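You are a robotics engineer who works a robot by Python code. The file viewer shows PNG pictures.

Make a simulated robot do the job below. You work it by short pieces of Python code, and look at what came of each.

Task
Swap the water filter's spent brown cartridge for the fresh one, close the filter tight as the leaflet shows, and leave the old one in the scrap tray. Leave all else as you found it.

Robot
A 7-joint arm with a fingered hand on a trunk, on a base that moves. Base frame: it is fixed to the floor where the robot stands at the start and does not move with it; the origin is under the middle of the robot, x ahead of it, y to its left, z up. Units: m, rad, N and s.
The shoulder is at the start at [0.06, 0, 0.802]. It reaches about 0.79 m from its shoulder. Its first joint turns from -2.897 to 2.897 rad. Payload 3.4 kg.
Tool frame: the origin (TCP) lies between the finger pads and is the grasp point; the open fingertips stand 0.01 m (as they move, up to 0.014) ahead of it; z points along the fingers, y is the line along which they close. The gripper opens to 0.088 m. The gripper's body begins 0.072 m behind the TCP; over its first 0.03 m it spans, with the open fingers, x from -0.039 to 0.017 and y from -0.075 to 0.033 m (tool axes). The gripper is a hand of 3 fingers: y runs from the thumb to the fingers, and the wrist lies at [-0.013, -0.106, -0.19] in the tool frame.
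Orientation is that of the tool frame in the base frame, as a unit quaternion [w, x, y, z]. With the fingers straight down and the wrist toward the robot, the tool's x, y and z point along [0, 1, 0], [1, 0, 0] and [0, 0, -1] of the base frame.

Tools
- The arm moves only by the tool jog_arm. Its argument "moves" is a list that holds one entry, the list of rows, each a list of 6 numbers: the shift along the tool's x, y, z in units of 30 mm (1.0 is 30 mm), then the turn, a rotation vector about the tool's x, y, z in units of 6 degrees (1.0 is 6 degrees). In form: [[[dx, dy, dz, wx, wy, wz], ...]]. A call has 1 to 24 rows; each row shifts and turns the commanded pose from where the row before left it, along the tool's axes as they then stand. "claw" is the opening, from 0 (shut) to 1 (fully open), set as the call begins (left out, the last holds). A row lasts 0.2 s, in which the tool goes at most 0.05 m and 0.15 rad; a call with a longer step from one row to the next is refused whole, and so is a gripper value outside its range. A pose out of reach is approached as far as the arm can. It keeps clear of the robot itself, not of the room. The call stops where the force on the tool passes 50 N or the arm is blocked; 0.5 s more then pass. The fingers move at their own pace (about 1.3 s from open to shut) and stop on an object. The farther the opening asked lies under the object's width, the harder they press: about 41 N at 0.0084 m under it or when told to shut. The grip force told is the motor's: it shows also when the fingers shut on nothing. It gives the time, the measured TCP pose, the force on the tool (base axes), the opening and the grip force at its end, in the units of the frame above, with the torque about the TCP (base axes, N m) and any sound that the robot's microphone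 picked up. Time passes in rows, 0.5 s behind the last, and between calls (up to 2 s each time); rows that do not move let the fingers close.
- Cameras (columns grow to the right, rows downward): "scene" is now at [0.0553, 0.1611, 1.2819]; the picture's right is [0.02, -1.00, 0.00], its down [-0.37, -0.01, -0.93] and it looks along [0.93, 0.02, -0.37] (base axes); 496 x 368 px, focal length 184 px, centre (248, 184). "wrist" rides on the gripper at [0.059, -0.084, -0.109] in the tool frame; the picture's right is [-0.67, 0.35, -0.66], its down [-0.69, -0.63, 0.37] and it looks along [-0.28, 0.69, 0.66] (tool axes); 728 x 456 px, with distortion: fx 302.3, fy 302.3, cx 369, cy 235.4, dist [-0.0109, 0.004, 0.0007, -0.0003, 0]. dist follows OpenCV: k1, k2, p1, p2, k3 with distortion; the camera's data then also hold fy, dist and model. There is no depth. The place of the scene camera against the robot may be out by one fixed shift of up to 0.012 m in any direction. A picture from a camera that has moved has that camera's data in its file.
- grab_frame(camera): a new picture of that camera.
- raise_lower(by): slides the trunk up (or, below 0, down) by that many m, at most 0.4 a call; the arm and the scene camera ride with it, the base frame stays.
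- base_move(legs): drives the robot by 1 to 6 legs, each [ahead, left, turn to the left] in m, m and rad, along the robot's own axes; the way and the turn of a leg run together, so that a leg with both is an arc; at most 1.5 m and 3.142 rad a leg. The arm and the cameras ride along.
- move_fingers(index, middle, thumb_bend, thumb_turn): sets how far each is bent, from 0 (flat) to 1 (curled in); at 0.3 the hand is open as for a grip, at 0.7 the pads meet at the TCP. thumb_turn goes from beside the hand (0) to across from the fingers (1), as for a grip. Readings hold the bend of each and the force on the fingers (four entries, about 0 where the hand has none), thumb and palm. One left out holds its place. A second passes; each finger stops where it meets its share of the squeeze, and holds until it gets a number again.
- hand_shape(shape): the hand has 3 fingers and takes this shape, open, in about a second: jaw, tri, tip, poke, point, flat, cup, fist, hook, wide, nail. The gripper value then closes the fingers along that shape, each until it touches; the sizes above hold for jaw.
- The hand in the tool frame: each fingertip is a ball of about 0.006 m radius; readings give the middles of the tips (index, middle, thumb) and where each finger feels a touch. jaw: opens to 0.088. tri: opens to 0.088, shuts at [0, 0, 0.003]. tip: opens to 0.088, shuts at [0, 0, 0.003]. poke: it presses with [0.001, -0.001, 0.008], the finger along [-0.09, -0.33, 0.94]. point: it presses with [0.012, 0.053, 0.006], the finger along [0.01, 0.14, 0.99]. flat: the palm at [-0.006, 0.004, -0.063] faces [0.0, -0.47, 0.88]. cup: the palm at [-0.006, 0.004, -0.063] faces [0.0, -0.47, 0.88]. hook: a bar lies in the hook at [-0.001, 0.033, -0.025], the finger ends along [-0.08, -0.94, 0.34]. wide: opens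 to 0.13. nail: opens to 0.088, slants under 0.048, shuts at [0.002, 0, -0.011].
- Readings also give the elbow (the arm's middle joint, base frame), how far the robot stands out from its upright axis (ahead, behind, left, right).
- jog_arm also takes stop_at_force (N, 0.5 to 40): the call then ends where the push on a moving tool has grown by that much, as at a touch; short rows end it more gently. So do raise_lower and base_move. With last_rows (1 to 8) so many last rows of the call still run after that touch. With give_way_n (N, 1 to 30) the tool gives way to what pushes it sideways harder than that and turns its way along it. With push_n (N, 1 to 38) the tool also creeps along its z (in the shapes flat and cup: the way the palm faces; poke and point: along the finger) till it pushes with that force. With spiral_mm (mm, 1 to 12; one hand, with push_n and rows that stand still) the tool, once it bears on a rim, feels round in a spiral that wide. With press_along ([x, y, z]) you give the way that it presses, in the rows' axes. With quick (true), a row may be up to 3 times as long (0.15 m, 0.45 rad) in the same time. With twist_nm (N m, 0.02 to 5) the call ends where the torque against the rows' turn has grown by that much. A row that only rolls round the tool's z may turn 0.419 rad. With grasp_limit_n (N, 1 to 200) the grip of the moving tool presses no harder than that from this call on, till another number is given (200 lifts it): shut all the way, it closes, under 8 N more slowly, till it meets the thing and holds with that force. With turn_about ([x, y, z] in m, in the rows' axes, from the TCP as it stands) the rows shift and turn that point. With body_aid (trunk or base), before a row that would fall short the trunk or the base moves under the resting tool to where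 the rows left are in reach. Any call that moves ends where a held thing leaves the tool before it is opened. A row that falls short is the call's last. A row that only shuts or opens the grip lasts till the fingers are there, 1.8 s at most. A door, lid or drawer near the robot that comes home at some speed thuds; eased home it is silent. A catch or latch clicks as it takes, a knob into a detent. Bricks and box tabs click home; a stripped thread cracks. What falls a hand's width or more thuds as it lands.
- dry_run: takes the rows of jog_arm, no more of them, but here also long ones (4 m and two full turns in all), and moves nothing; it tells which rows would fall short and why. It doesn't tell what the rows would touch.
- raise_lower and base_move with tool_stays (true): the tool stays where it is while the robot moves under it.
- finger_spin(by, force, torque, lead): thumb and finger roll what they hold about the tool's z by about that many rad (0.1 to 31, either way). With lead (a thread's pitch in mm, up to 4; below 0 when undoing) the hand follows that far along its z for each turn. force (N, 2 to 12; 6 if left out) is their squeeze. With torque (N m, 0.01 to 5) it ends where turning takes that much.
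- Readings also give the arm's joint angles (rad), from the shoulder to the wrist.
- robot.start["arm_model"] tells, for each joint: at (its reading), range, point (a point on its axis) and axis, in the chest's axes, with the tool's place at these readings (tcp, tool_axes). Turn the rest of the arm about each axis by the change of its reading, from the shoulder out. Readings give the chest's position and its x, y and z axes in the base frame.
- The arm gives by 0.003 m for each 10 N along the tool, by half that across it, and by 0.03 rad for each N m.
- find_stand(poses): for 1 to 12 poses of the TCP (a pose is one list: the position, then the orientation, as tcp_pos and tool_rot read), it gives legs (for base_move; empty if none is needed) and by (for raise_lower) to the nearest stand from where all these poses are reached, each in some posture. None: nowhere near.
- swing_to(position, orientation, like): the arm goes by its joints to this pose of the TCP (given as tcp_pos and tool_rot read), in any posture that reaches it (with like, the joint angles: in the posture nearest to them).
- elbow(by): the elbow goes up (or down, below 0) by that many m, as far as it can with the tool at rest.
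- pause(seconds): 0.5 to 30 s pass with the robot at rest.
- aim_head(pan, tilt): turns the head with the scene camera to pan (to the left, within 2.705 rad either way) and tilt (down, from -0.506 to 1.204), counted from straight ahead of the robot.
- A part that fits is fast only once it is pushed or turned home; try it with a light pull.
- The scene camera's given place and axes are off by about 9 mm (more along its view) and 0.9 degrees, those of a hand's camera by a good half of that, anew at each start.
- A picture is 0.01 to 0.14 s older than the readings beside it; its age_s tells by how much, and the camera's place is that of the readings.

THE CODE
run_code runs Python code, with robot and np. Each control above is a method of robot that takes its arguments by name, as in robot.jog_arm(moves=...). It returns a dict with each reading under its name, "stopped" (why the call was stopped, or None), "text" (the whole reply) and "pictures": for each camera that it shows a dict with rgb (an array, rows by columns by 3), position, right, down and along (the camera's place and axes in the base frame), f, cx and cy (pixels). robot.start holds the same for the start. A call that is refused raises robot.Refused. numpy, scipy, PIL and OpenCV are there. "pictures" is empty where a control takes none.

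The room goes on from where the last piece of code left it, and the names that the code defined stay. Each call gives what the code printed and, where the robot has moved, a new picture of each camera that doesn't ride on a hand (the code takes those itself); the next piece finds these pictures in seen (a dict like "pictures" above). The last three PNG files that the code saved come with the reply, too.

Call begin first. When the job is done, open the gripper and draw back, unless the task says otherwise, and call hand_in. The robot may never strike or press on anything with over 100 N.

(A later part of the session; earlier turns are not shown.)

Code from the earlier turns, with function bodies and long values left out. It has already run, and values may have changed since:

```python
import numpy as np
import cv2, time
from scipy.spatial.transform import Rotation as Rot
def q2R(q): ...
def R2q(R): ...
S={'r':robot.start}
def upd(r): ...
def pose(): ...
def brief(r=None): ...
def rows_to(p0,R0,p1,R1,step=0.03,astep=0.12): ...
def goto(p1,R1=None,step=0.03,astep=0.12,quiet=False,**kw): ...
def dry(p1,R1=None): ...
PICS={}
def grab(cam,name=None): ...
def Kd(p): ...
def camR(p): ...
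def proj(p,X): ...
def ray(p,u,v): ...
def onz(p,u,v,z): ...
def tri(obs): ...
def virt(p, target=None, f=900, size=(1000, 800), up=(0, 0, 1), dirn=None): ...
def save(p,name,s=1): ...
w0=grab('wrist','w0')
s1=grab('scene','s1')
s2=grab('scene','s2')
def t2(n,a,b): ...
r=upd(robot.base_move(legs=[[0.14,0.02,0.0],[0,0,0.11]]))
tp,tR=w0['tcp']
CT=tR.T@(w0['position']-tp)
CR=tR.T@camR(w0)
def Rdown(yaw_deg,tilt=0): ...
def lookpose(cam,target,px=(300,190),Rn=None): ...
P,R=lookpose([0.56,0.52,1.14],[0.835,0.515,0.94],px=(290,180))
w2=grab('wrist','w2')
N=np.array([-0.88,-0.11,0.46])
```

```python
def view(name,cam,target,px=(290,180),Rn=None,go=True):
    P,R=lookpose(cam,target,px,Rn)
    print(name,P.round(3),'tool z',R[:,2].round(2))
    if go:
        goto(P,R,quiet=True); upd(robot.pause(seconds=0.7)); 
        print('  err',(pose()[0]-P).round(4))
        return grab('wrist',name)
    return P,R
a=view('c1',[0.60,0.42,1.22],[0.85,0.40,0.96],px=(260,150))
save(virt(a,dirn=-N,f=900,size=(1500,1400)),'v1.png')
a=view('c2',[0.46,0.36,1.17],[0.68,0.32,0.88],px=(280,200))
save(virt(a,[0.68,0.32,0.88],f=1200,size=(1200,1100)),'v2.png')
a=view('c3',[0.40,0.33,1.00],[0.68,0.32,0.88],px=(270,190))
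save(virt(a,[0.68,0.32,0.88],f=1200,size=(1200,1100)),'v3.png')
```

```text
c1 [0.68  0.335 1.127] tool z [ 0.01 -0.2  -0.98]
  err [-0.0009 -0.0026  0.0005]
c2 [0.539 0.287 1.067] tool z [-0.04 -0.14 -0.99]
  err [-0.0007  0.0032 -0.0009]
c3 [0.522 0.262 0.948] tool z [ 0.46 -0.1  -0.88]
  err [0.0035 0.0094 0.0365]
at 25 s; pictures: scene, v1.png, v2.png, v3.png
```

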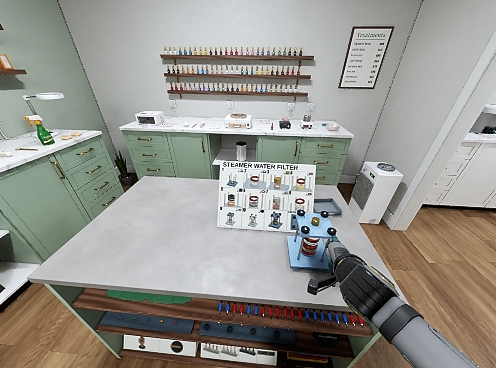

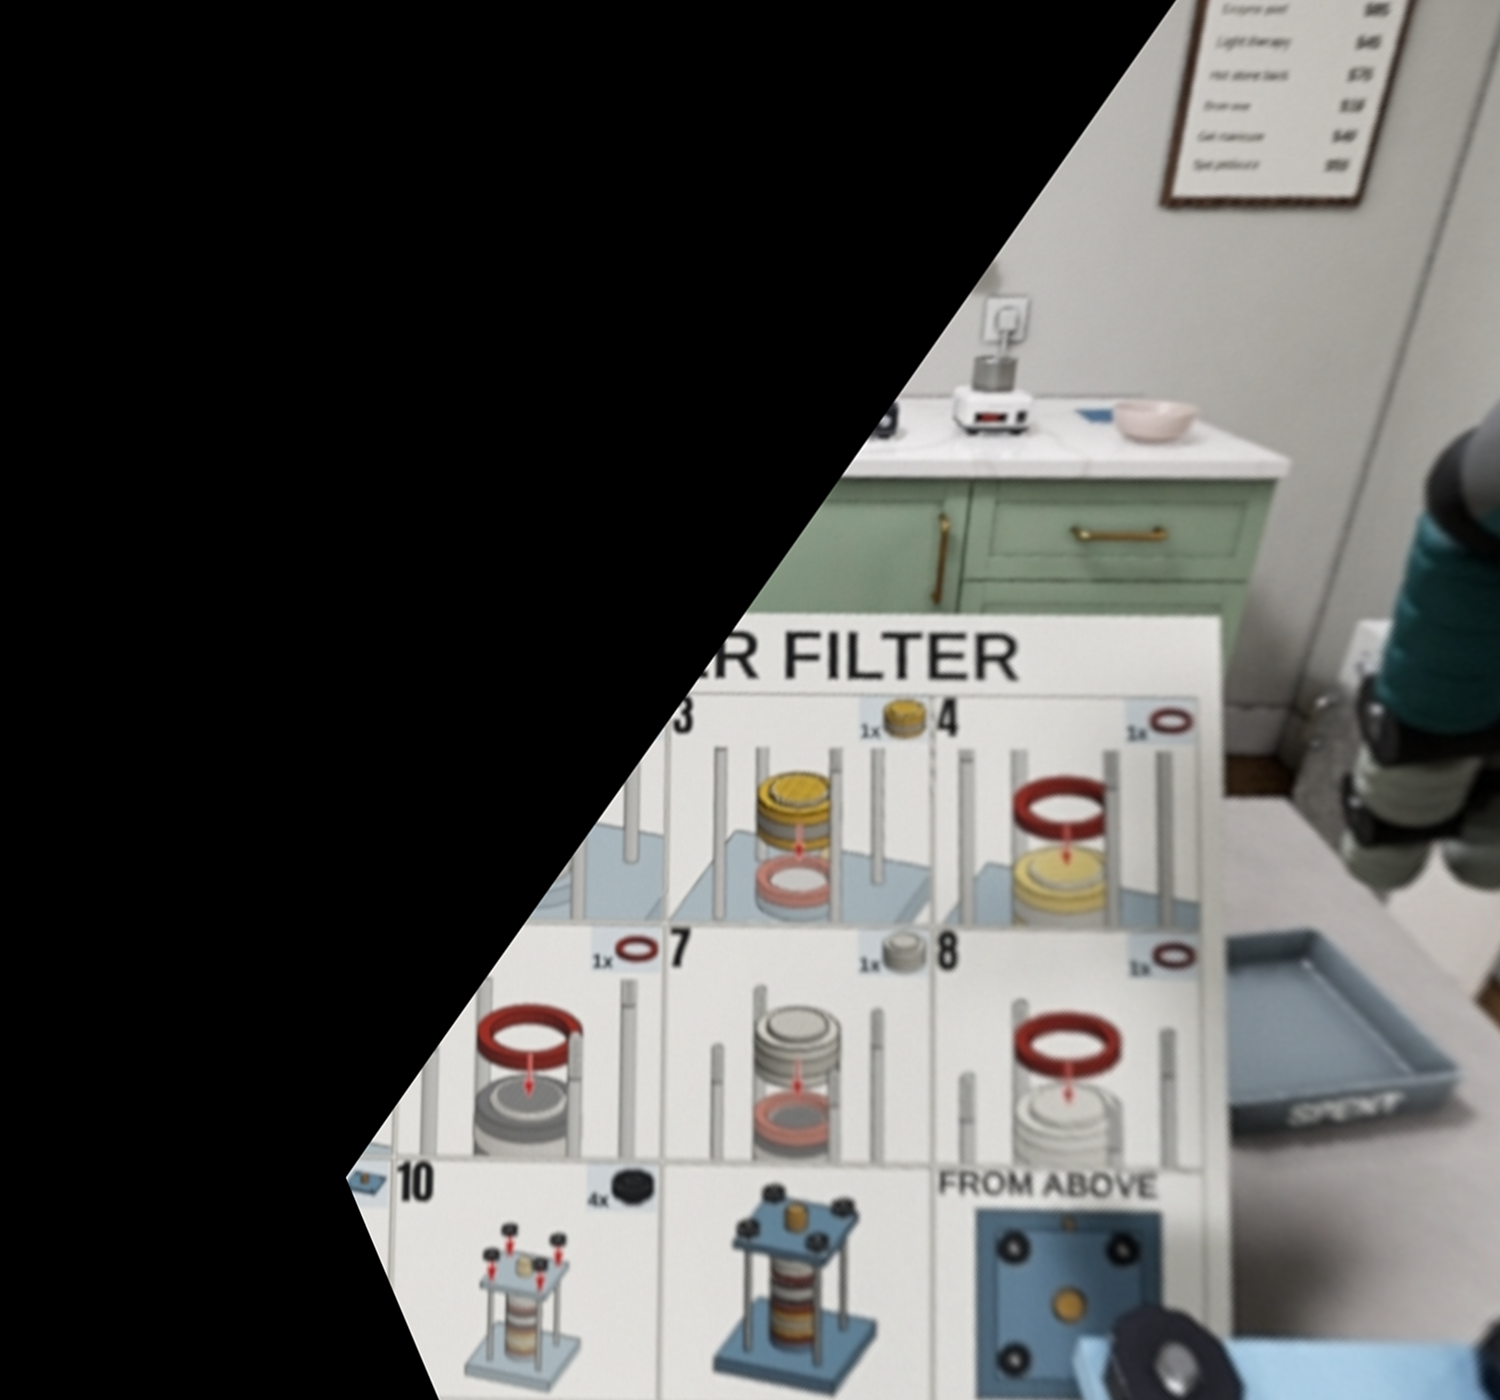

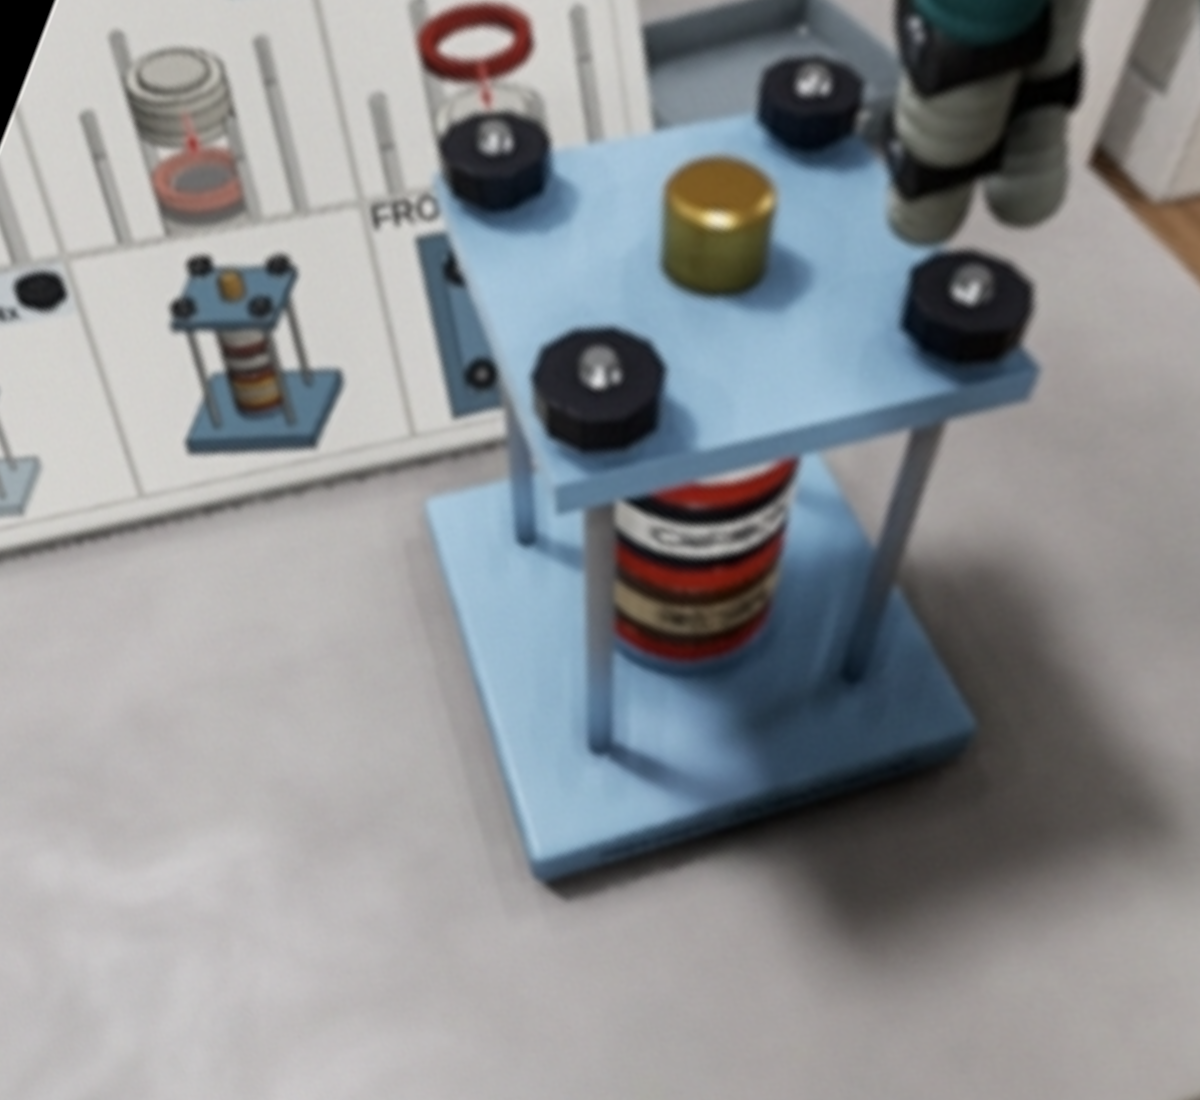

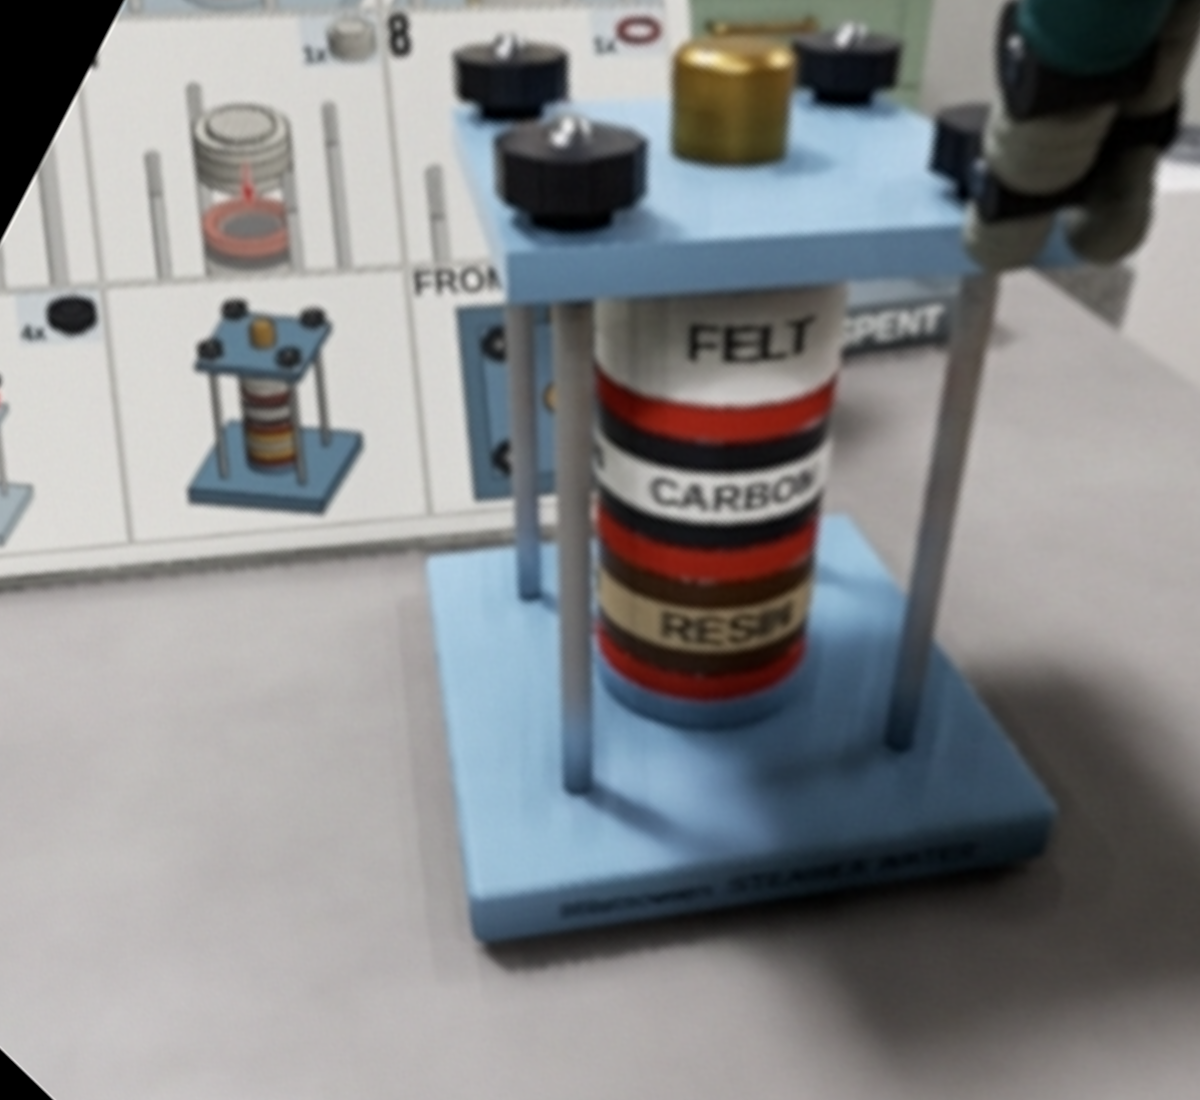

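```python
print(S['r']['text'])
p0,R0=pose()
r=goto(p0+[0,0,0.1]); print((pose()[0]-p0))
r=upd(robot.jog_arm(moves=[[[0,0,0,0,0,0]]*3])); brief(); print((pose()[0]-p0))
r=upd(robot.pause(seconds=1)); brief(); print((pose()[0]-p0))
```

```text
time_s: 25.1
tcp_pos: [0.5253, 0.271, 0.9841]
tool_rot: [0.151, 0.7, 0.695, 0.071]
ft_force: [0.4, 1.0, 0.3]
mean force: [0.35, -0.19, -0.06]
moment: [0.0, -0.02, 0.0]
finger_gap: 0.0878
finger_force: 0.1
shape: jaw
bend: [0.3, 0.3, 0.3, 0.97]
finger forces: [0.1, 0.1, 0.0, 0.1, 0.0, 0.0]
fingertips: [[0.0049, 0.0489, 0.002], [-0.0094, 0.0501, 0.0022], [0.0, -0.0502, 0.0013]]
joint angles: [-0.761, -0.892, -0.552, 2.515, -1.227, 0.773, 0.918]
elbow: [0.0954, 0.1235, 1.1406]
trunk travel left (down, up): [-0.425, 0.165]
robot x, y, heading: [0.1363, 0.271, 0.111]
stands out: [0.441, 0.275, 0.279, 0.278]
chest position: [0.1393, 0.2704, 0.9524]
chest axes: [[0.9939, 0.1104, 0.0009], [-0.1104, 0.9939, -0.0003], [-0.0009, 0.0002, 1.0]]
head pan, tilt: [0.101, 0.55]
t 26.4 stop None pos [0.5251, 0.2703, 1.0843] q [0.151, 0.699, 0.695, 0.072] F [-0.2, 0.5, 0.3] M [0.0, -0.02, -0.01] gap 0.0878 gf 0.0 J [-0.878, -0.873, -0.473, 2.183, -1.028, 1.035, 0.693]
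   > joints allow a turn about the tool's z of: [2.443, -2.443]
[-0.0002 -0.0007  0.1002]
t 27.1 stop None pos [0.5252, 0.2702, 1.0842] q [0.152, 0.699, 0.695, 0.071] F [0.7, 0.1, 0.7] M [-0.01, -0.04, 0.0] gap 0.0878 gf 0.1 J [-0.878, -0.874, -0.473, 2.185, -1.03, 1.033, 0.695]
   > mean force: [0.1, -0.08, 0.28]
   > joints allow a turn about the tool's z of: [2.443, -2.443]
[-1.000e-04 -8.000e-04  1.001e-01]
t 28.1 stop None pos [0.5252, 0.2702, 1.0842] q [0.152, 0.699, 0.695, 0.071] F [0.0, 0.1, -0.1] M [0.0, -0.01, -0.02] gap 0.0878 gf 0.1 J [-0.878, -0.874, -0.473, 2.185, -1.03, 1.033, 0.695]
   > mean force: [0.31, -0.16, 0.06]
[-1.000e-04 -8.000e-04  1.001e-01]
at 28 s; pictures: scene
```

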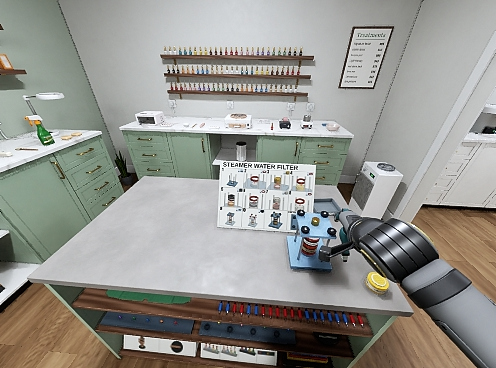

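```python
def settle(P,R,n=2,tol=0.0006):
    for i in range(n):
        p,Rm=pose()
        if np.linalg.norm(p-P)<tol and Rot.from_matrix(Rm.T@R).magnitude()<0.004: break
        goto(P,R,quiet=True)
T=np.array([0.72,0.35,0.93])
plan=[('c4',[0.50,0.45,1.20],T,(300,180),Rdown(-10)),
('c5',[0.56,0.56,1.19],T,(260,230),Rdown(-45)),
('c6',[0.68,0.58,1.22],[0.69,0.32,0.93],(300,140),Rdown(-70)),
('c7',[0.55,0.36,1.24],T,(200,200),Rdown(10)),
('c8',[0.52,0.24,1.20],T,(330,130),Rdown(40)),
('c9',[0.60,0.14,1.20],T,(280,200),Rdown(70)),
('c10',[0.70,0.10,1.20],T,(300,160),Rdown(100)),
('c11',[0.52,0.30,1.16],[0.8,0.42,0.95],(330,130),Rdown(30,10)),
]
for n,c,t,px,Rn in plan:
    P,R=view(n,c,t,px,Rn,go=False)
    print(robot.find_stand(poses=[list(map(float,P))+R2q(R)])['text'])
```

```text
c4 [0.554 0.359 1.094] tool z [-0.09 -0.1  -0.99]
legs: []
by: 0.0
c5 [0.584 0.44  1.104] tool z [ 0.1  -0.19 -0.98]
legs: []
by: 0.1
c6 [0.609 0.501 1.116] tool z [-0.22  0.1  -0.97]
legs: [[0.075, 0.225, 0.0]]
by: 0.1
c7 [0.635 0.282 1.146] tool z [-0.01 -0.23 -0.97]
legs: []
by: 0.1
c8 [0.605 0.208 1.082] tool z [-0.15 -0.23 -0.96]
legs: []
by: 0.1
c9 [0.697 0.192 1.1  ] tool z [ 0.09  0.   -1.  ]
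legs: [[0.075, -0.075, 0.0]]
by: 0.1
c10 [0.773 0.177 1.095] tool z [ 0.15 -0.07 -0.99]
legs: [[0.375, -0.6, 0.0]]
by: 0.1
c11 [0.624 0.272 1.057] tool z [ 0.04 -0.06 -1.  ]
legs: []
by: 0.0
at 28 s; pictures: scene
```

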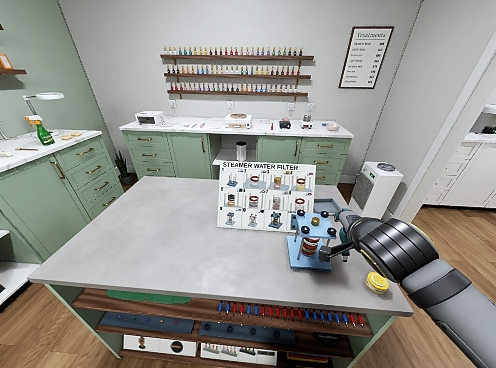

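```python
r=upd(robot.raise_lower(by=0.10))
for n,c,t,px,Rn in plan:
    if n in('c10',): continue
    P,R=view(n,c,t,px,Rn,go=False)
    r=goto(P,R,quiet=True); upd(robot.pause(seconds=0.7)); print('   ',(pose()[0]-P).round(4),S['r']['joint angles'],S['r']['trunk travel left (down, up)'])
    grab('wrist',n)
ims=[PICS[n]['rgb'] for n in ['c4','c5','c6','c7','c8','c9','c11','c2']]
save(np.vstack([np.hstack(ims[i:i+2]) for i in range(0,8,2)]),'m.png')
```

```text
c4 [0.554 0.359 1.094] tool z [-0.09 -0.1  -0.99]
    [-0.001   0.0004  0.    ] [-0.977, -0.25, -0.574, 1.96, -0.693, 1.114, 0.974] [-0.525, 0.065]
c5 [0.584 0.44  1.104] tool z [ 0.1  -0.19 -0.98]
    [-0.0005  0.0009  0.0017] [-1.005, 0.192, -0.419, 1.607, -0.787, 1.428, 1.651] [-0.525, 0.065]
c6 [0.609 0.501 1.116] tool z [-0.22  0.1  -0.97]
    [-0.0029 -0.0119 -0.0042] [-0.817, 0.831, -0.789, 0.644, -0.026, 2.005, 1.525] [-0.525, 0.065]
c7 [0.635 0.282 1.146] tool z [-0.01 -0.23 -0.97]
    [-0.0015 -0.0038  0.0014] [-0.977, -0.093, -0.948, 1.66, -0.374, 0.937, 0.129] [-0.525, 0.065]
c8 [0.605 0.208 1.082] tool z [-0.15 -0.23 -0.96]
    [-0.0013  0.0012 -0.0023] [-0.771, 0.188, -1.255, 1.67, 0.471, 1.114, -1.096] [-0.525, 0.065]
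c9 [0.697 0.192 1.1  ] tool z [ 0.09  0.   -1.  ]
    [ 0.0025 -0.0012  0.0014] [0.126, 0.724, -0.777, 0.911, 1.171, 1.689, -1.709] [-0.525, 0.065]
c11 [0.624 0.272 1.057] tool z [ 0.04 -0.06 -1.  ]
    [-0.001   0.0007  0.0002] [-0.782, -0.086, -0.997, 1.944, 0.323, 0.656, -0.761] [-0.525, 0.065]
at 49 s; pictures: scene, m.png
```

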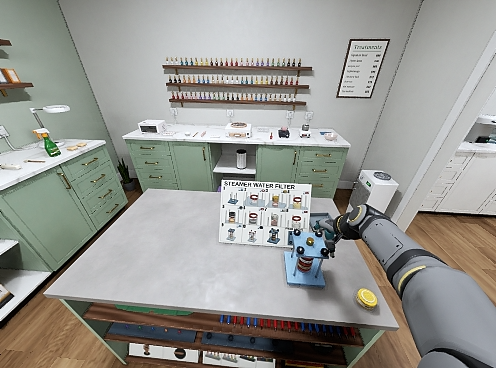

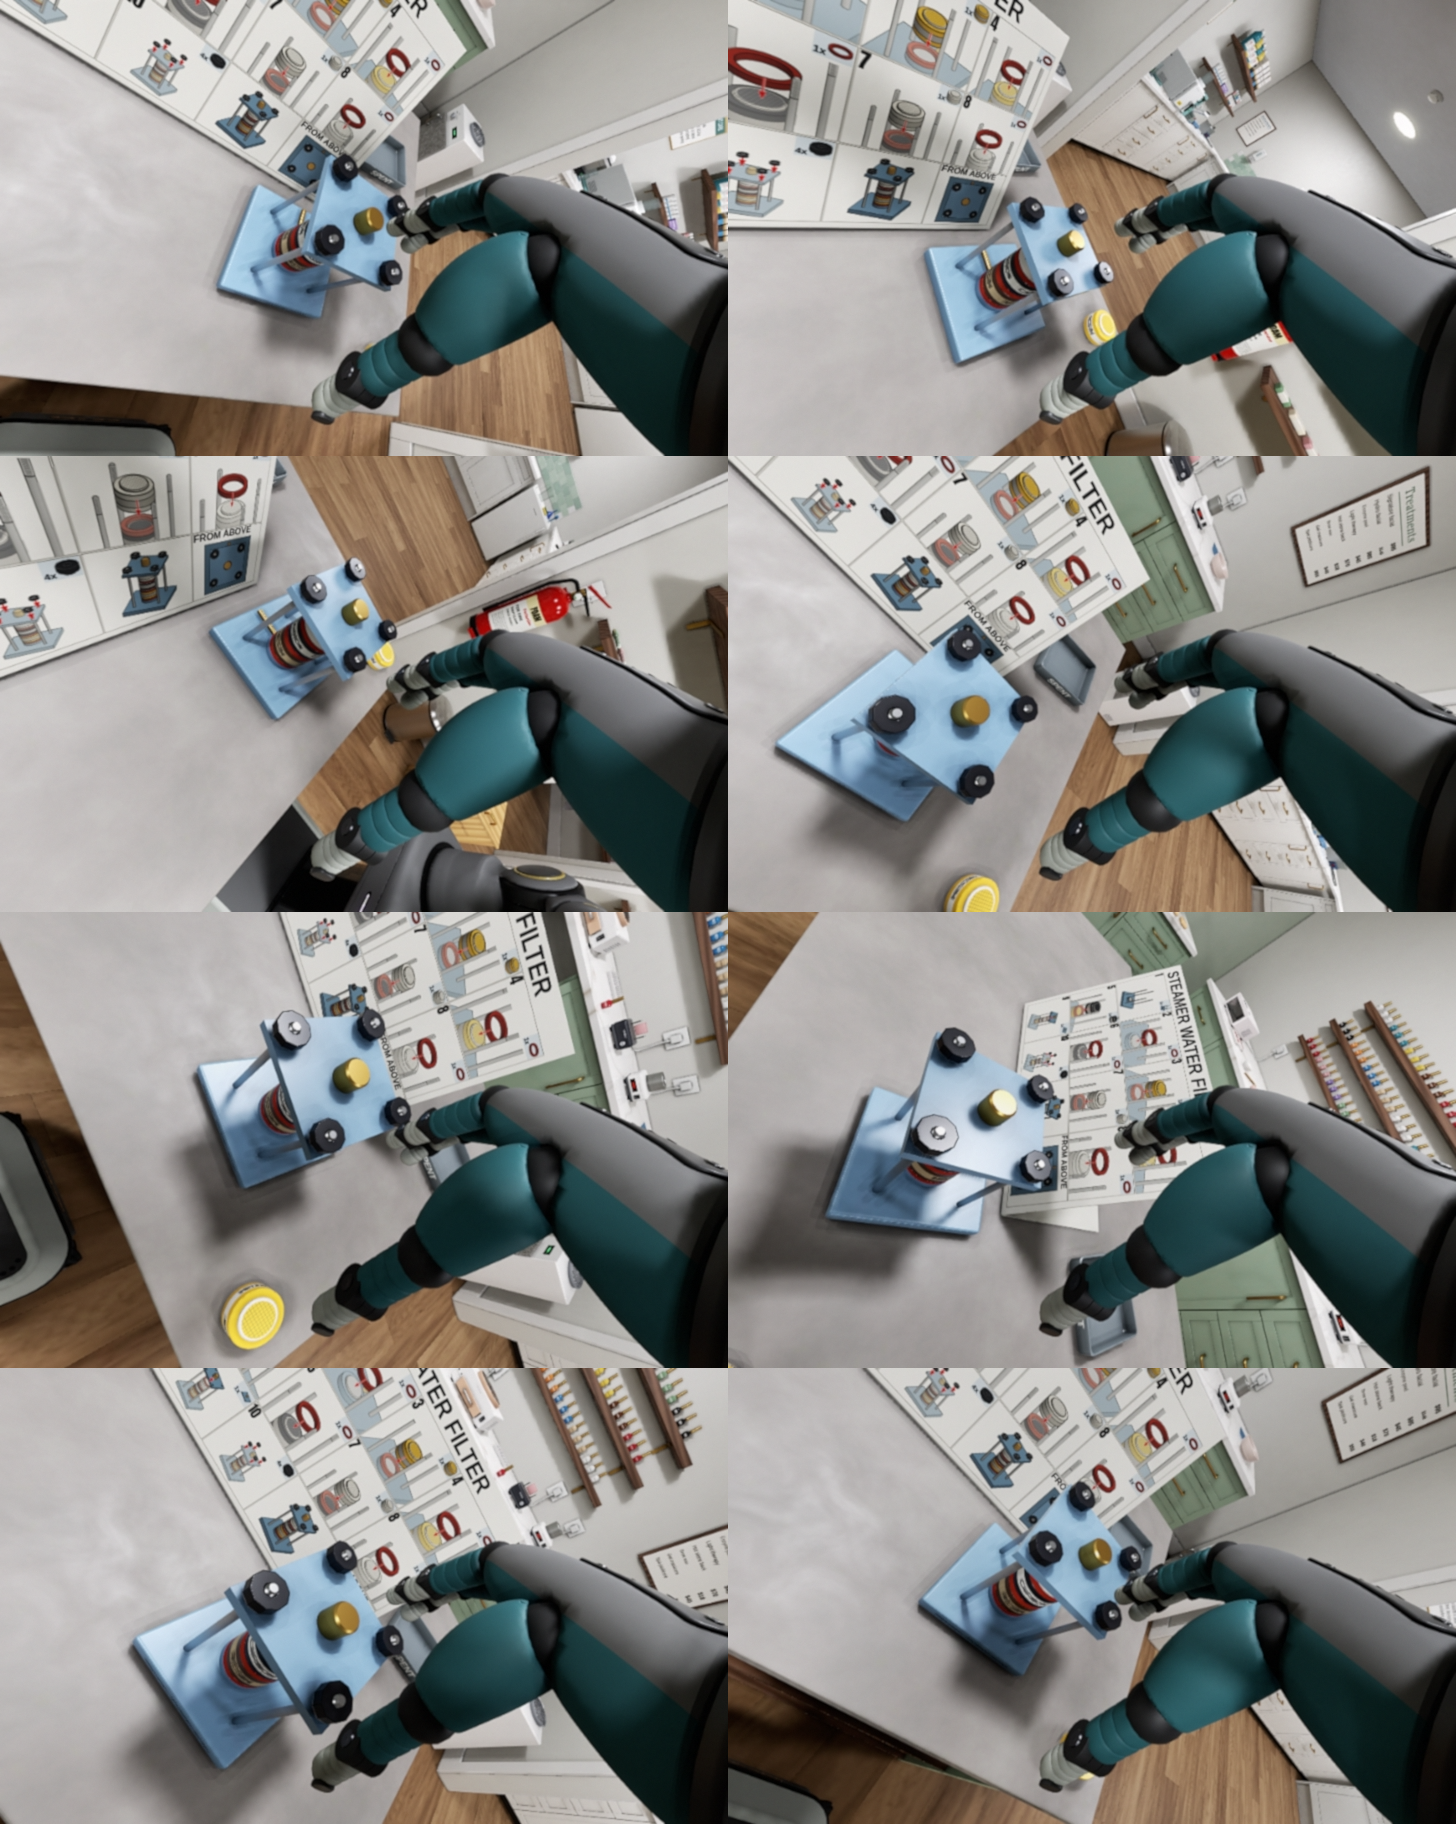

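```python
from scipy.optimize import least_squares
names=['w2','c1','c2','c3','c4','c5','c6','c7','c8','c9','c11']
# hand mask from stable pixels
handmask=np.zeros((456,728),np.uint8)
cv2.fillPoly(handmask,[np.array([(378,225),(430,188),(495,165),(600,185),(728,240),(728,456),(630,456),(550,335),(450,380),(380,420),(320,435),(302,400),(340,350),(405,310),(440,255),(400,262)])],255)
O=np.array([0.74,0.713,0.808]); ex=np.array([0.932-0.878,0.309-0.724,0]); ex/=np.linalg.norm(ex)
ey=np.array([0.878,0.724,1.075])-O; ey-=ex*(ey@ex); ey/=np.linalg.norm(ey)
RES=0.0005
W,H=900,680
gx,gy=np.meshgrid(np.arange(W),np.arange(H))
def plane_pts(u,v): return O+np.multiply.outer((np.asarray(u)-20)*RES,ex)+np.multiply.outer((H-30-np.asarray(v))*RES,ey)
G=plane_pts(gx.ravel(),gy.ravel())
rect={}
for n in names:
    p=PICS[n]; uv=proj(p,G).astype(np.float32).reshape(H,W,2)
    im=cv2.remap(p['rgb'],uv[...,0],uv[...,1],cv2.INTER_CUBIC)
    m=cv2.remap(255-handmask,uv[...,0],uv[...,1],cv2.INTER_NEAREST)
    rect[n]=(cv2.cvtColor(im,cv2.COLOR_RGB2GRAY),cv2.erode(m,np.ones((25,25),np.uint8)))
sift=cv2.SIFT_create(contrastThreshold=0.02)
F={n:sift.detectAndCompute(*rect[n]) for n in names}
bf=cv2.BFMatcher()
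Hs={}
ref='w2'
def match(a,b):
    ms=bf.knnMatch(F[a][1],F[b][1],k=2)
    g=[m for m,k in ms if m.distance<0.8*k.distance and np.linalg.norm(np.subtract(F[a][0][m.queryIdx].pt,F[b][0][m.trainIdx].pt))<60]
    A=np.array([F[a][0][m.queryIdx].pt for m in g]);B=np.array([F[b][0][m.trainIdx].pt for m in g])
    if len(g)<12: return None
    Hm,inl=cv2.findHomography(A,B,cv2.RANSAC,2.0); inl=inl.ravel()>0
    return A[inl],B[inl]
pairs=[]
for i,a in enumerate(names):
    row=[]
    for b in names[i+1:]:
        m=match(a,b)
        row.append(0 if m is None else len(m[0]))
        if m is not None and len(m[0])>=12:
            pairs.append((a,b,proj(PICS[a],plane_pts(*m[0].T)),proj(PICS[b],plane_pts(*m[1].T))))
    print(a,row)
save(np.vstack([np.hstack([rect[n][0] for n in names[i:i+3]]) for i in range(0,9,3)]),'m.png',0.6)
```

```text
w2 [280, 154, 166, 207, 215, 170, 229, 153, 170, 319]
c1 [267, 290, 318, 342, 208, 447, 290, 93, 281]
c2 [252, 254, 207, 133, 259, 186, 47, 180]
c3 [247, 230, 140, 294, 208, 44, 200]
c4 [239, 167, 312, 205, 74, 210]
c5 [184, 283, 213, 70, 201]
c6 [180, 103, 48, 102]
c7 [324, 91, 285]
c8 [78, 227]
c9 [102]
c11 []
at 49 s; pictures: m.png
```

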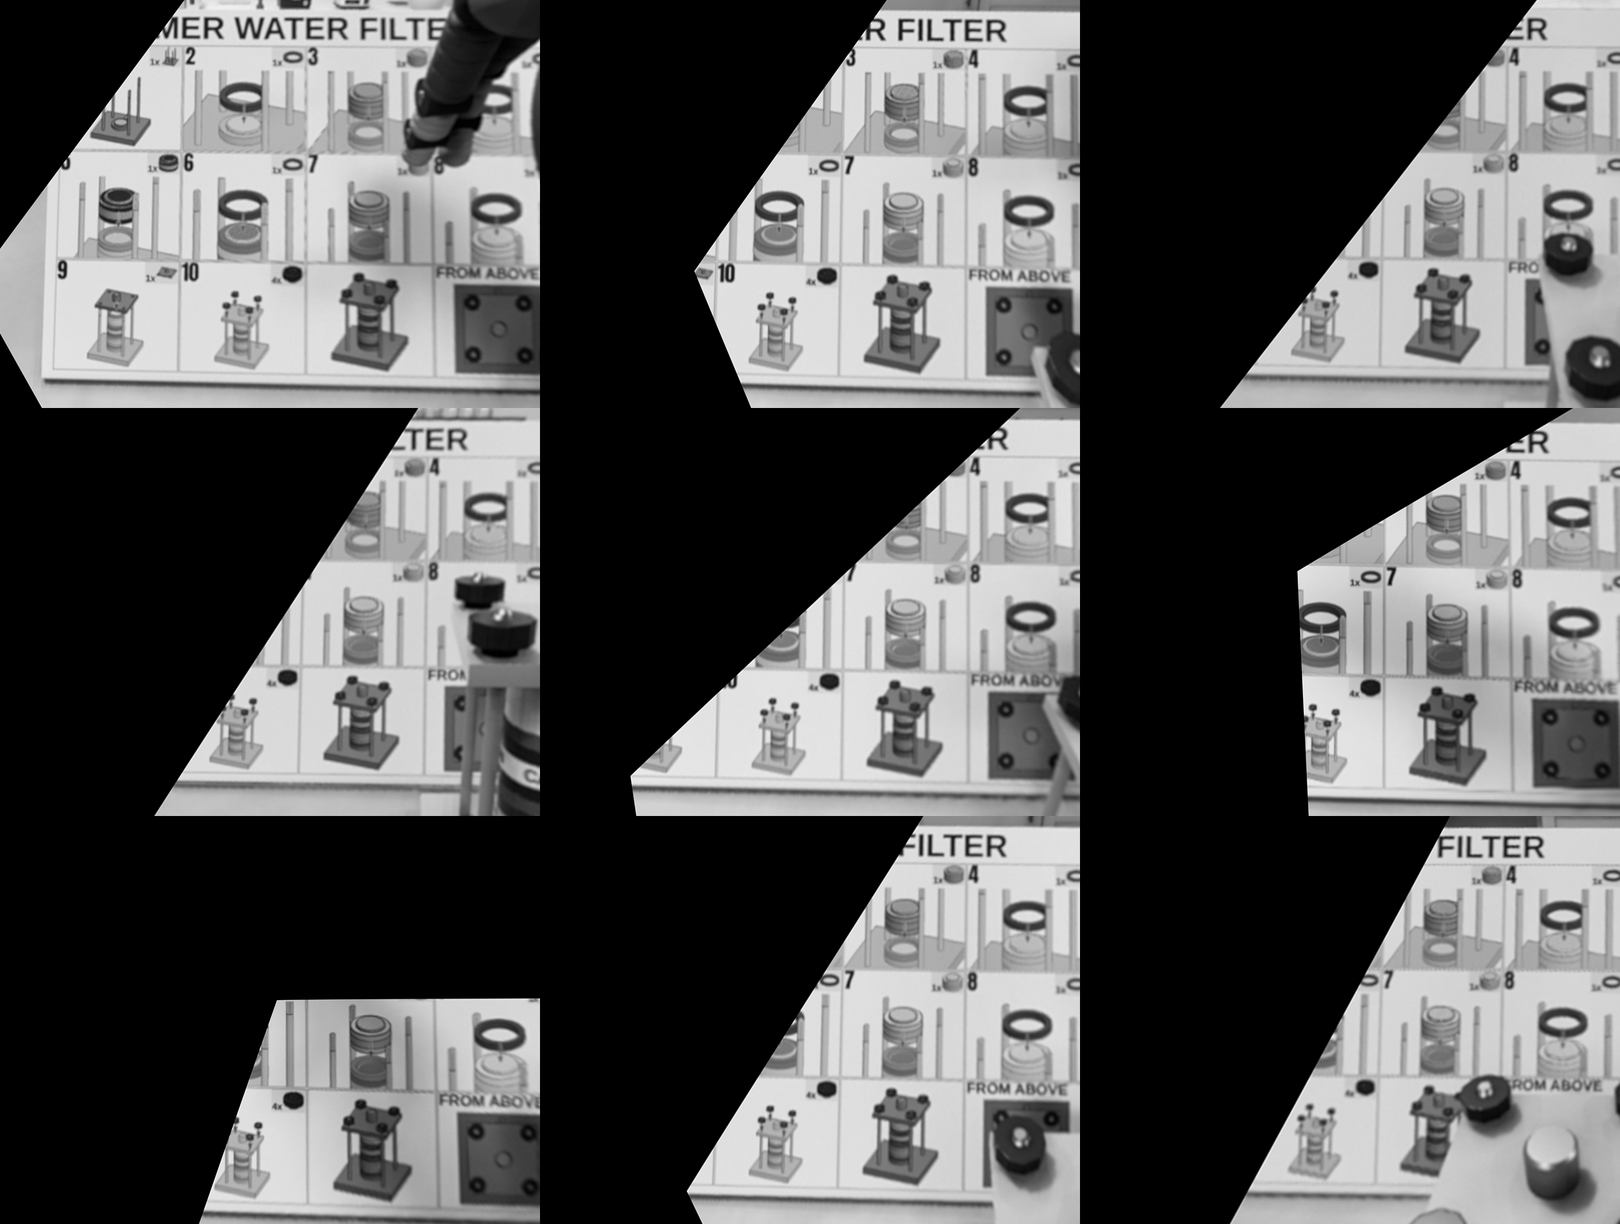

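```python
def undist(p,uv):
    K,d=Kd(p); n=cv2.undistortPoints(np.array(uv,float).reshape(-1,1,2),K,d).reshape(-1,2); return np.c_[n,np.ones(len(n))]
PR=[(a,b,undist(PICS[a],A),undist(PICS[b],B)) for a,b,A,B in pairs]
n0=np.cross(ex,ey); 
CRs={n:camR(PICS[n]) for n in names}
def cams(x,per):
    out={}
    for i,n in enumerate(names):
        R=CRs[n]; c=PICS[n]['position']+R@x[:3]; R=R@Rot.from_rotvec(x[3:6]).as_matrix()
        if per:
            e=x[9+6*i:15+6*i]; c=c+e[:3]; R=Rot.from_rotvec(e[3:]).as_matrix()@R
        out[n]=(c,R)
    return out
def res(x,per):
    C=cams(x,per); nn=n0+x[6]*ex+x[7]*ey; nn/=np.linalg.norm(nn); o=O+0.2*ex+0.13*ey+n0*x[8]
    rs=[]
    for a,b,A,B in PR:
        ca,Ra=C[a];cb,Rb=C[b]
        w=A@Ra.T; X=ca+w*(((o-ca)@nn)/(w@nn))[:,None]
        Y=(X-cb)@Rb; rs.append(((Y[:,:2]/Y[:,2:]-B[:,:2])*302.3).ravel()*(0.6 if per else 1))
    if per:
        e=x[9:].reshape(-1,6); rs.append((e[:,:3]/0.0005).ravel()); rs.append((e[:,3:]/0.001).ravel())
        rs.append(x[:3]/0.005)
    return np.concatenate(rs)
print(np.std(res(np.zeros(9),0)))
s0=least_squares(res,np.zeros(9),args=(0,),loss='soft_l1',x_scale=0.001); print(s0.x.round(4),np.std(s0.fun))
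s1_=least_squares(res,np.r_[s0.x,np.zeros(6*len(names))],args=(1,),x_scale=0.001,max_nfev=15); print(s1_.x[:9].round(4),np.std(s1_.fun)/0.6)
print((s1_.x[9:].reshape(-1,6)*1000).round(1))
J=s1_.jac; print(np.sqrt(np.diag(np.linalg.inv(J.T@J)))[:9]*1000)
for n in names:
    p=PICS[n]; tp,tR=p['tcp']; print(n,(tR.T@(p['position']-tp)*1000).round(1),(Rot.from_matrix(CR.T@tR.T@camR(p)).as_rotvec()*1000).round(1))
```

```text
3.998647421852164
[-0.01    0.0017  0.0029  0.007   0.0042  0.0012 -0.015   0.0455  0.0045] 0.7956870757465625
[-0.0074  0.0017  0.0022  0.0102  0.0022 -0.0021 -0.0109  0.0447  0.0073] 0.24121284784024227
[[ 0.4  0.2 -0.7  0.7  0.5  0.4]
 [-0.3  0.2  0.3  0.5  0.4  0.6]
 [-0.4  0.2 -0.7  0.3  1.4 -0. ]
 [-0.1  0.3  0.6  0.6 -1.1  0.5]
 [ 0.5 -0.3 -0.9 -0.7  0.5  0.1]
 [ 0.1 -0.4  0.5 -0.9 -1.  -0.7]
 [-0.2  0.1  0.1  0.2  0.5 -1.1]
 [-0.3  0.4 -0.1 -0.4  0.5  1.4]
 [-0.  -0.2  0.6  0.3 -0.4  0.2]
 [ 0.1 -0.3 -0.2 -0.6 -0.5 -0.7]
 [ 0.3 -0.2  0.3  0.1 -0.7 -0.4]]
[0.93633821 0.61053509 0.85581736 1.33111955 1.08150006 1.38853885
 1.73231749 0.93469168 0.82196603]
w2 [  58.3  -85.  -110.1] [-1.1  0.4  1.8]
c1 [  60.8  -83.8 -108.3] [-1.8  1.7 -1.2]
c2 [  58.7  -83.  -110.9] [-1.2  1.2  0.8]
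c3 [  59.1  -84.7 -108.5] [-1.7 -0.2 -0.6]
c4 [  61.   -83.8 -110.8] [-2.8 -1.3 -2.2]
c5 [  59.9  -84.1 -108.3] [-3.8 -2.3 -1.8]
c6 [  58.7  -83.3 -109.5] [-1.4 -0.1  0.6]
c7 [  59.6  -83.6 -108.7] [-3.1  1.2  1.9]
c8 [  58.9  -83.1 -108.6] [-4.   0.4 -0.6]
c9 [  59.5  -83.9 -108.3] [-0.   1.6 -4.7]
c11 [  59.4  -84.2 -108.9] [-1.6  0.8  2.5]
at 49 s; pictures: none, as the robot has not moved
```

```python
CTn=np.mean([PICS[n]['tcp'][1].T@(PICS[n]['position']-PICS[n]['tcp'][0]) for n in names],0)
CRn=Rot.from_matrix([PICS[n]['tcp'][1].T@camR(PICS[n]) for n in names]).mean().as_matrix()
print(CTn)
orig={n:(PICS[n]['position'].copy(),camR(PICS[n])) for n in names}
def trial(wp,wr):
    for n in names:
        tp,tR=PICS[n]['tcp']
        PICS[n]['position']=(1-wp)*orig[n][0]+wp*(tp+tR@CTn)
        CRs[n]=Rot.from_matrix([orig[n][1],tR@CRn]).mean([1-wr+1e-9,wr+1e-9]).as_matrix()
    s=least_squares(res,np.zeros(9),args=(0,),x_scale=0.001); print(wp,wr,s.x.round(4),np.std(s.fun).round(3))
    for n in names: PICS[n]['position']=orig[n][0].copy(); CRs[n]=orig[n][1]
for wp,wr in [(0,0),(1,0),(0,1),(1,1),(.5,0),(.5,.5)]: trial(wp,wr)
XC=s1_.x[:6].copy()
def cal(p):
    q=dict(p); R=camR(p); q['position']=p['position']+R@XC[:3]; R=R@Rot.from_rotvec(XC[3:6]).as_matrix()
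    q['right'],q['down'],q['along']=R.T; return q
CTc=CTn+CRn@XC[:3]; CRc=CRn@Rot.from_rotvec(XC[3:6]).as_matrix()
def toolcam(p,T=None,R=None):
    q=dict(p); q['position']=CTc if T is None else T; q['right'],q['down'],q['along']=(CRc if R is None else R).T; return q
im=cv2.resize(PICS['c9']['rgb'],None,fx=4,fy=4,interpolation=cv2.INTER_CUBIC)
for cam,col in [(toolcam(PICS['c9']),(255,0,0)),(toolcam(PICS['c9'],CTn,CRn),(0,255,0))]:
    for t in S['r']['fingertips']:
        uv=proj(cam,t)[0]; d=(np.array(t)-cam['position'])@cam['along']
        cv2.circle(im,tuple(((uv+0.5)*4).astype(int)),int(4*302*0.006/d),col,1)
save(im[700:1824,1100:2000],'m.png')
```

```text
[ 0.05944397 -0.08386214 -0.10916604]
0 0 [-0.0101  0.0016  0.0029  0.007   0.0044  0.0009 -0.0154  0.0449  0.0044] 0.793
1 0 [-0.0064  0.0012  0.0002  0.0078  0.002   0.0022 -0.0162  0.0402  0.0058] 0.847
0 1 [-0.0085  0.002   0.0034  0.0085  0.0027 -0.0001 -0.015   0.0468  0.0059] 0.795
1 1 [-0.0048  0.0016  0.0007  0.0091  0.0003  0.0012 -0.0161  0.0422  0.0072] 0.901
0.5 0 [-0.0082  0.0014  0.0016  0.0074  0.0032  0.0015 -0.0158  0.0425  0.0051] 0.613
0.5 0.5 [-0.0075  0.0016  0.0018  0.0082  0.0024  0.001  -0.0157  0.0436  0.0059] 0.527
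at 49 s; pictures: m.png
```

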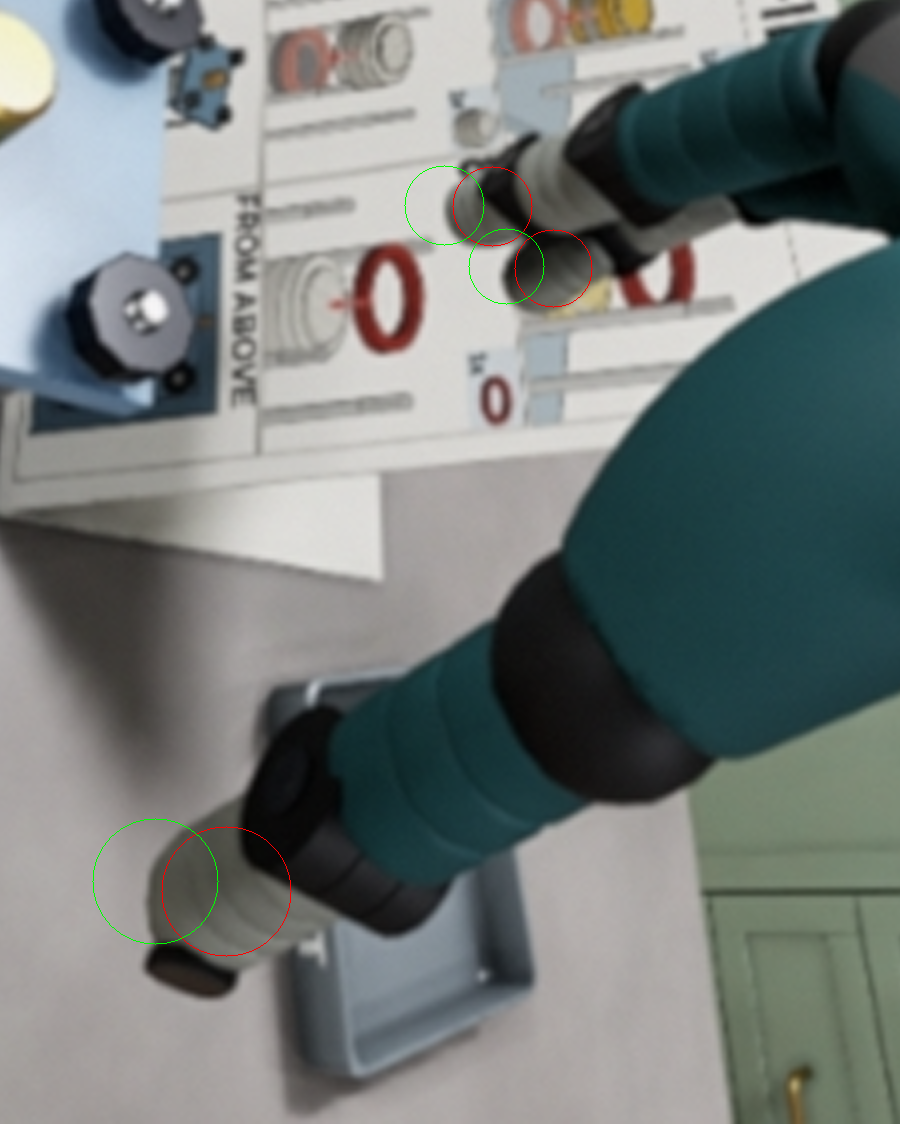

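```python
def avgcam(p):
    tp,tR=p['tcp']; q=dict(p)
    q['position']=0.5*(p['position']+tp+tR@CTn)
    R=Rot.from_matrix([camR(p),tR@CRn]).mean().as_matrix(); q['right'],q['down'],q['along']=R.T
    return q
for n in names:
    q=avgcam(PICS[n]); PICS[n]['position']=q['position']; CRs[n]=camR(q)
def res2(x):
    r=res(x,1); k=6*len(names)+3
    r[-k:-3]*=1.4
    return r
sb=least_squares(res2,s1_.x,x_scale=0.001,max_nfev=15); print(sb.x[:9].round(4)); print((sb.x[9:].reshape(-1,6)*1000).round(1))
CC=cams(sb.x,1); CAL={}
for n in names:
    q=dict(PICS[n]); q['position']=CC[n][0]; q['right'],q['down'],q['along']=CC[n][1].T; CAL[n]=q
    PICS[n]['position']=orig[n][0].copy()
XC=sb.x[:6].copy(); CTc=CTn+CRn@XC[:3]; CRc=CRn@Rot.from_rotvec(XC[3:6]).as_matrix(); print(CTc)
def wr(name=None):
    q=cal(avgcam(grab('wrist')))
    if name: CAL[name]=q
    return q
def ortho(p,c,z,half=0.09,res=0.00025,grid=0.01):
    n=int(round(2*half/res)); gu,gv=np.meshgrid(np.arange(n),np.arange(n))
    X=np.c_[c[0]+half-gv.ravel()*res,c[1]+half-gu.ravel()*res,np.full(n*n,z)]
    uv=proj(p,X).astype(np.float32).reshape(n,n,2)
    return cv2.remap(p['rgb'],uv[...,0],uv[...,1],cv2.INTER_CUBIC)
def crop(p,c,half=60,s=6):
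    uv=proj(p,c)[0] if len(c)==3 else np.array(c); u0,v0=int(round(uv[0]))-half,int(round(uv[1]))-half
    M=np.array([[s,0,-s*u0],[0,s,-s*v0]],float)
    return cv2.warpAffine(p['rgb'],M,(2*half*s,2*half*s),flags=cv2.INTER_CUBIC),(u0,v0,s)
# rough nut tips from montage
tips={'FL':{'c4':(332,239),'c7':(894-728,714-456),'c8':(295,1028-912),'c9':(958-728,1042-912),'c11':(271,1588-1368)},
'FR':{'c4':(394,273),'c7':(979-728,781-456),'c8':(328,1136-912),'c9':(940-728,1132-912),'c11':(338,1701-1368)},
'BL':{'c4':(349,168),'c7':(968-728,645-456),'c8':(374,1025-912),'c9':(1043-728,1088-912),'c11':(345,1556-1368)},
'BR':{'c7':(1027-728,709-456),'c8':(401,1112-912),'c9':(1040-728,1165-912),'c11':(394,1641-1368)}}
for k,d in tips.items():
    X,e=tri([(CAL[n],*uv) for n,uv in d.items()]); print(k,X.round(4),e)
```

```text
[-0.0069  0.0014  0.0012  0.0092  0.0026 -0.0012 -0.0123  0.0454  0.0074]
[[ 0.3 -0.  -0.2  0.8  0.  -0.1]
 [-0.   0.4 -0.1 -0.2  0.2  1. ]
 [-0.2  0.  -0.   0.5  0.3 -0.2]
 [-0.3  0.2  0.3  0.1 -0.6  0.5]
 [ 0.3  0.4 -0.6 -0.2  0.4  1. ]
 [ 0.2 -0.2 -0.  -0.3 -0.1 -0.3]
 [-0.4 -0.2  0.3 -0.2  0.4 -1.1]
 [-0.2  0.2 -0.1 -0.1  0.3  0.5]
 [ 0.  -0.4  0.2 -0.2 -0.1 -0.4]
 [ 0.  -0.1 -0.1 -0.9 -0.5  0.2]
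 [ 0.3 -0.2  0.4  0.9 -0.5 -0.9]]
[ 0.06275461 -0.0862971  -0.10335724]
FL [0.6317 0.3337 0.9946] [array([ 0.7, -0.5]), array([ 0.7, -1. ]), array([-0.8, -0.5]), array([-0.1, -0.1]), array([-1.1,  1.3])]
FR [0.6411 0.2498 0.9948] [array([ 0.1, -1. ]), array([0.6, 0. ]), array([ 1.8, -1. ]), array([-4. ,  0.2]), array([-1. , -0.1])]
BL [0.7154 0.3421 0.9944] [array([-0. , -1.1]), array([-0.3,  0.3]), array([ 0.2, -0.4]), array([-1.2, -0. ]), array([0.7, 0.6])]
BR [0.7253 0.259  0.995 ] [array([ 1.1, -0.3]), array([ 0.5, -0.7]), array([-2.2,  0.5]), array([-0.1, -0.6])]
at 49 s; pictures: none, as the robot has not moved
```

```python
FC=np.array([0.6784,0.2962]); FY=np.radians(6.1)
def fw(x,y,z):
    c,s=np.cos(FY),np.sin(FY); return np.array([FC[0]+c*x-s*y,FC[1]+s*x+c*y,z])
def wf(X):
    c,s=np.cos(FY),np.sin(FY); d=np.array(X[:2])-FC; return np.array([c*d[0]+s*d[1],-s*d[0]+c*d[1],X[2]])
V={}
for n in ['c3','c5','c11']:
    V[n]=virt(CAL[n],[0.678,0.296,0.90],f=1500 if n!='c5' else 2000,size=(1200,1300))
    save(V[n],n+'.png')
```

```text
at 49 s; pictures: c3.png, c5.png, c11.png
```

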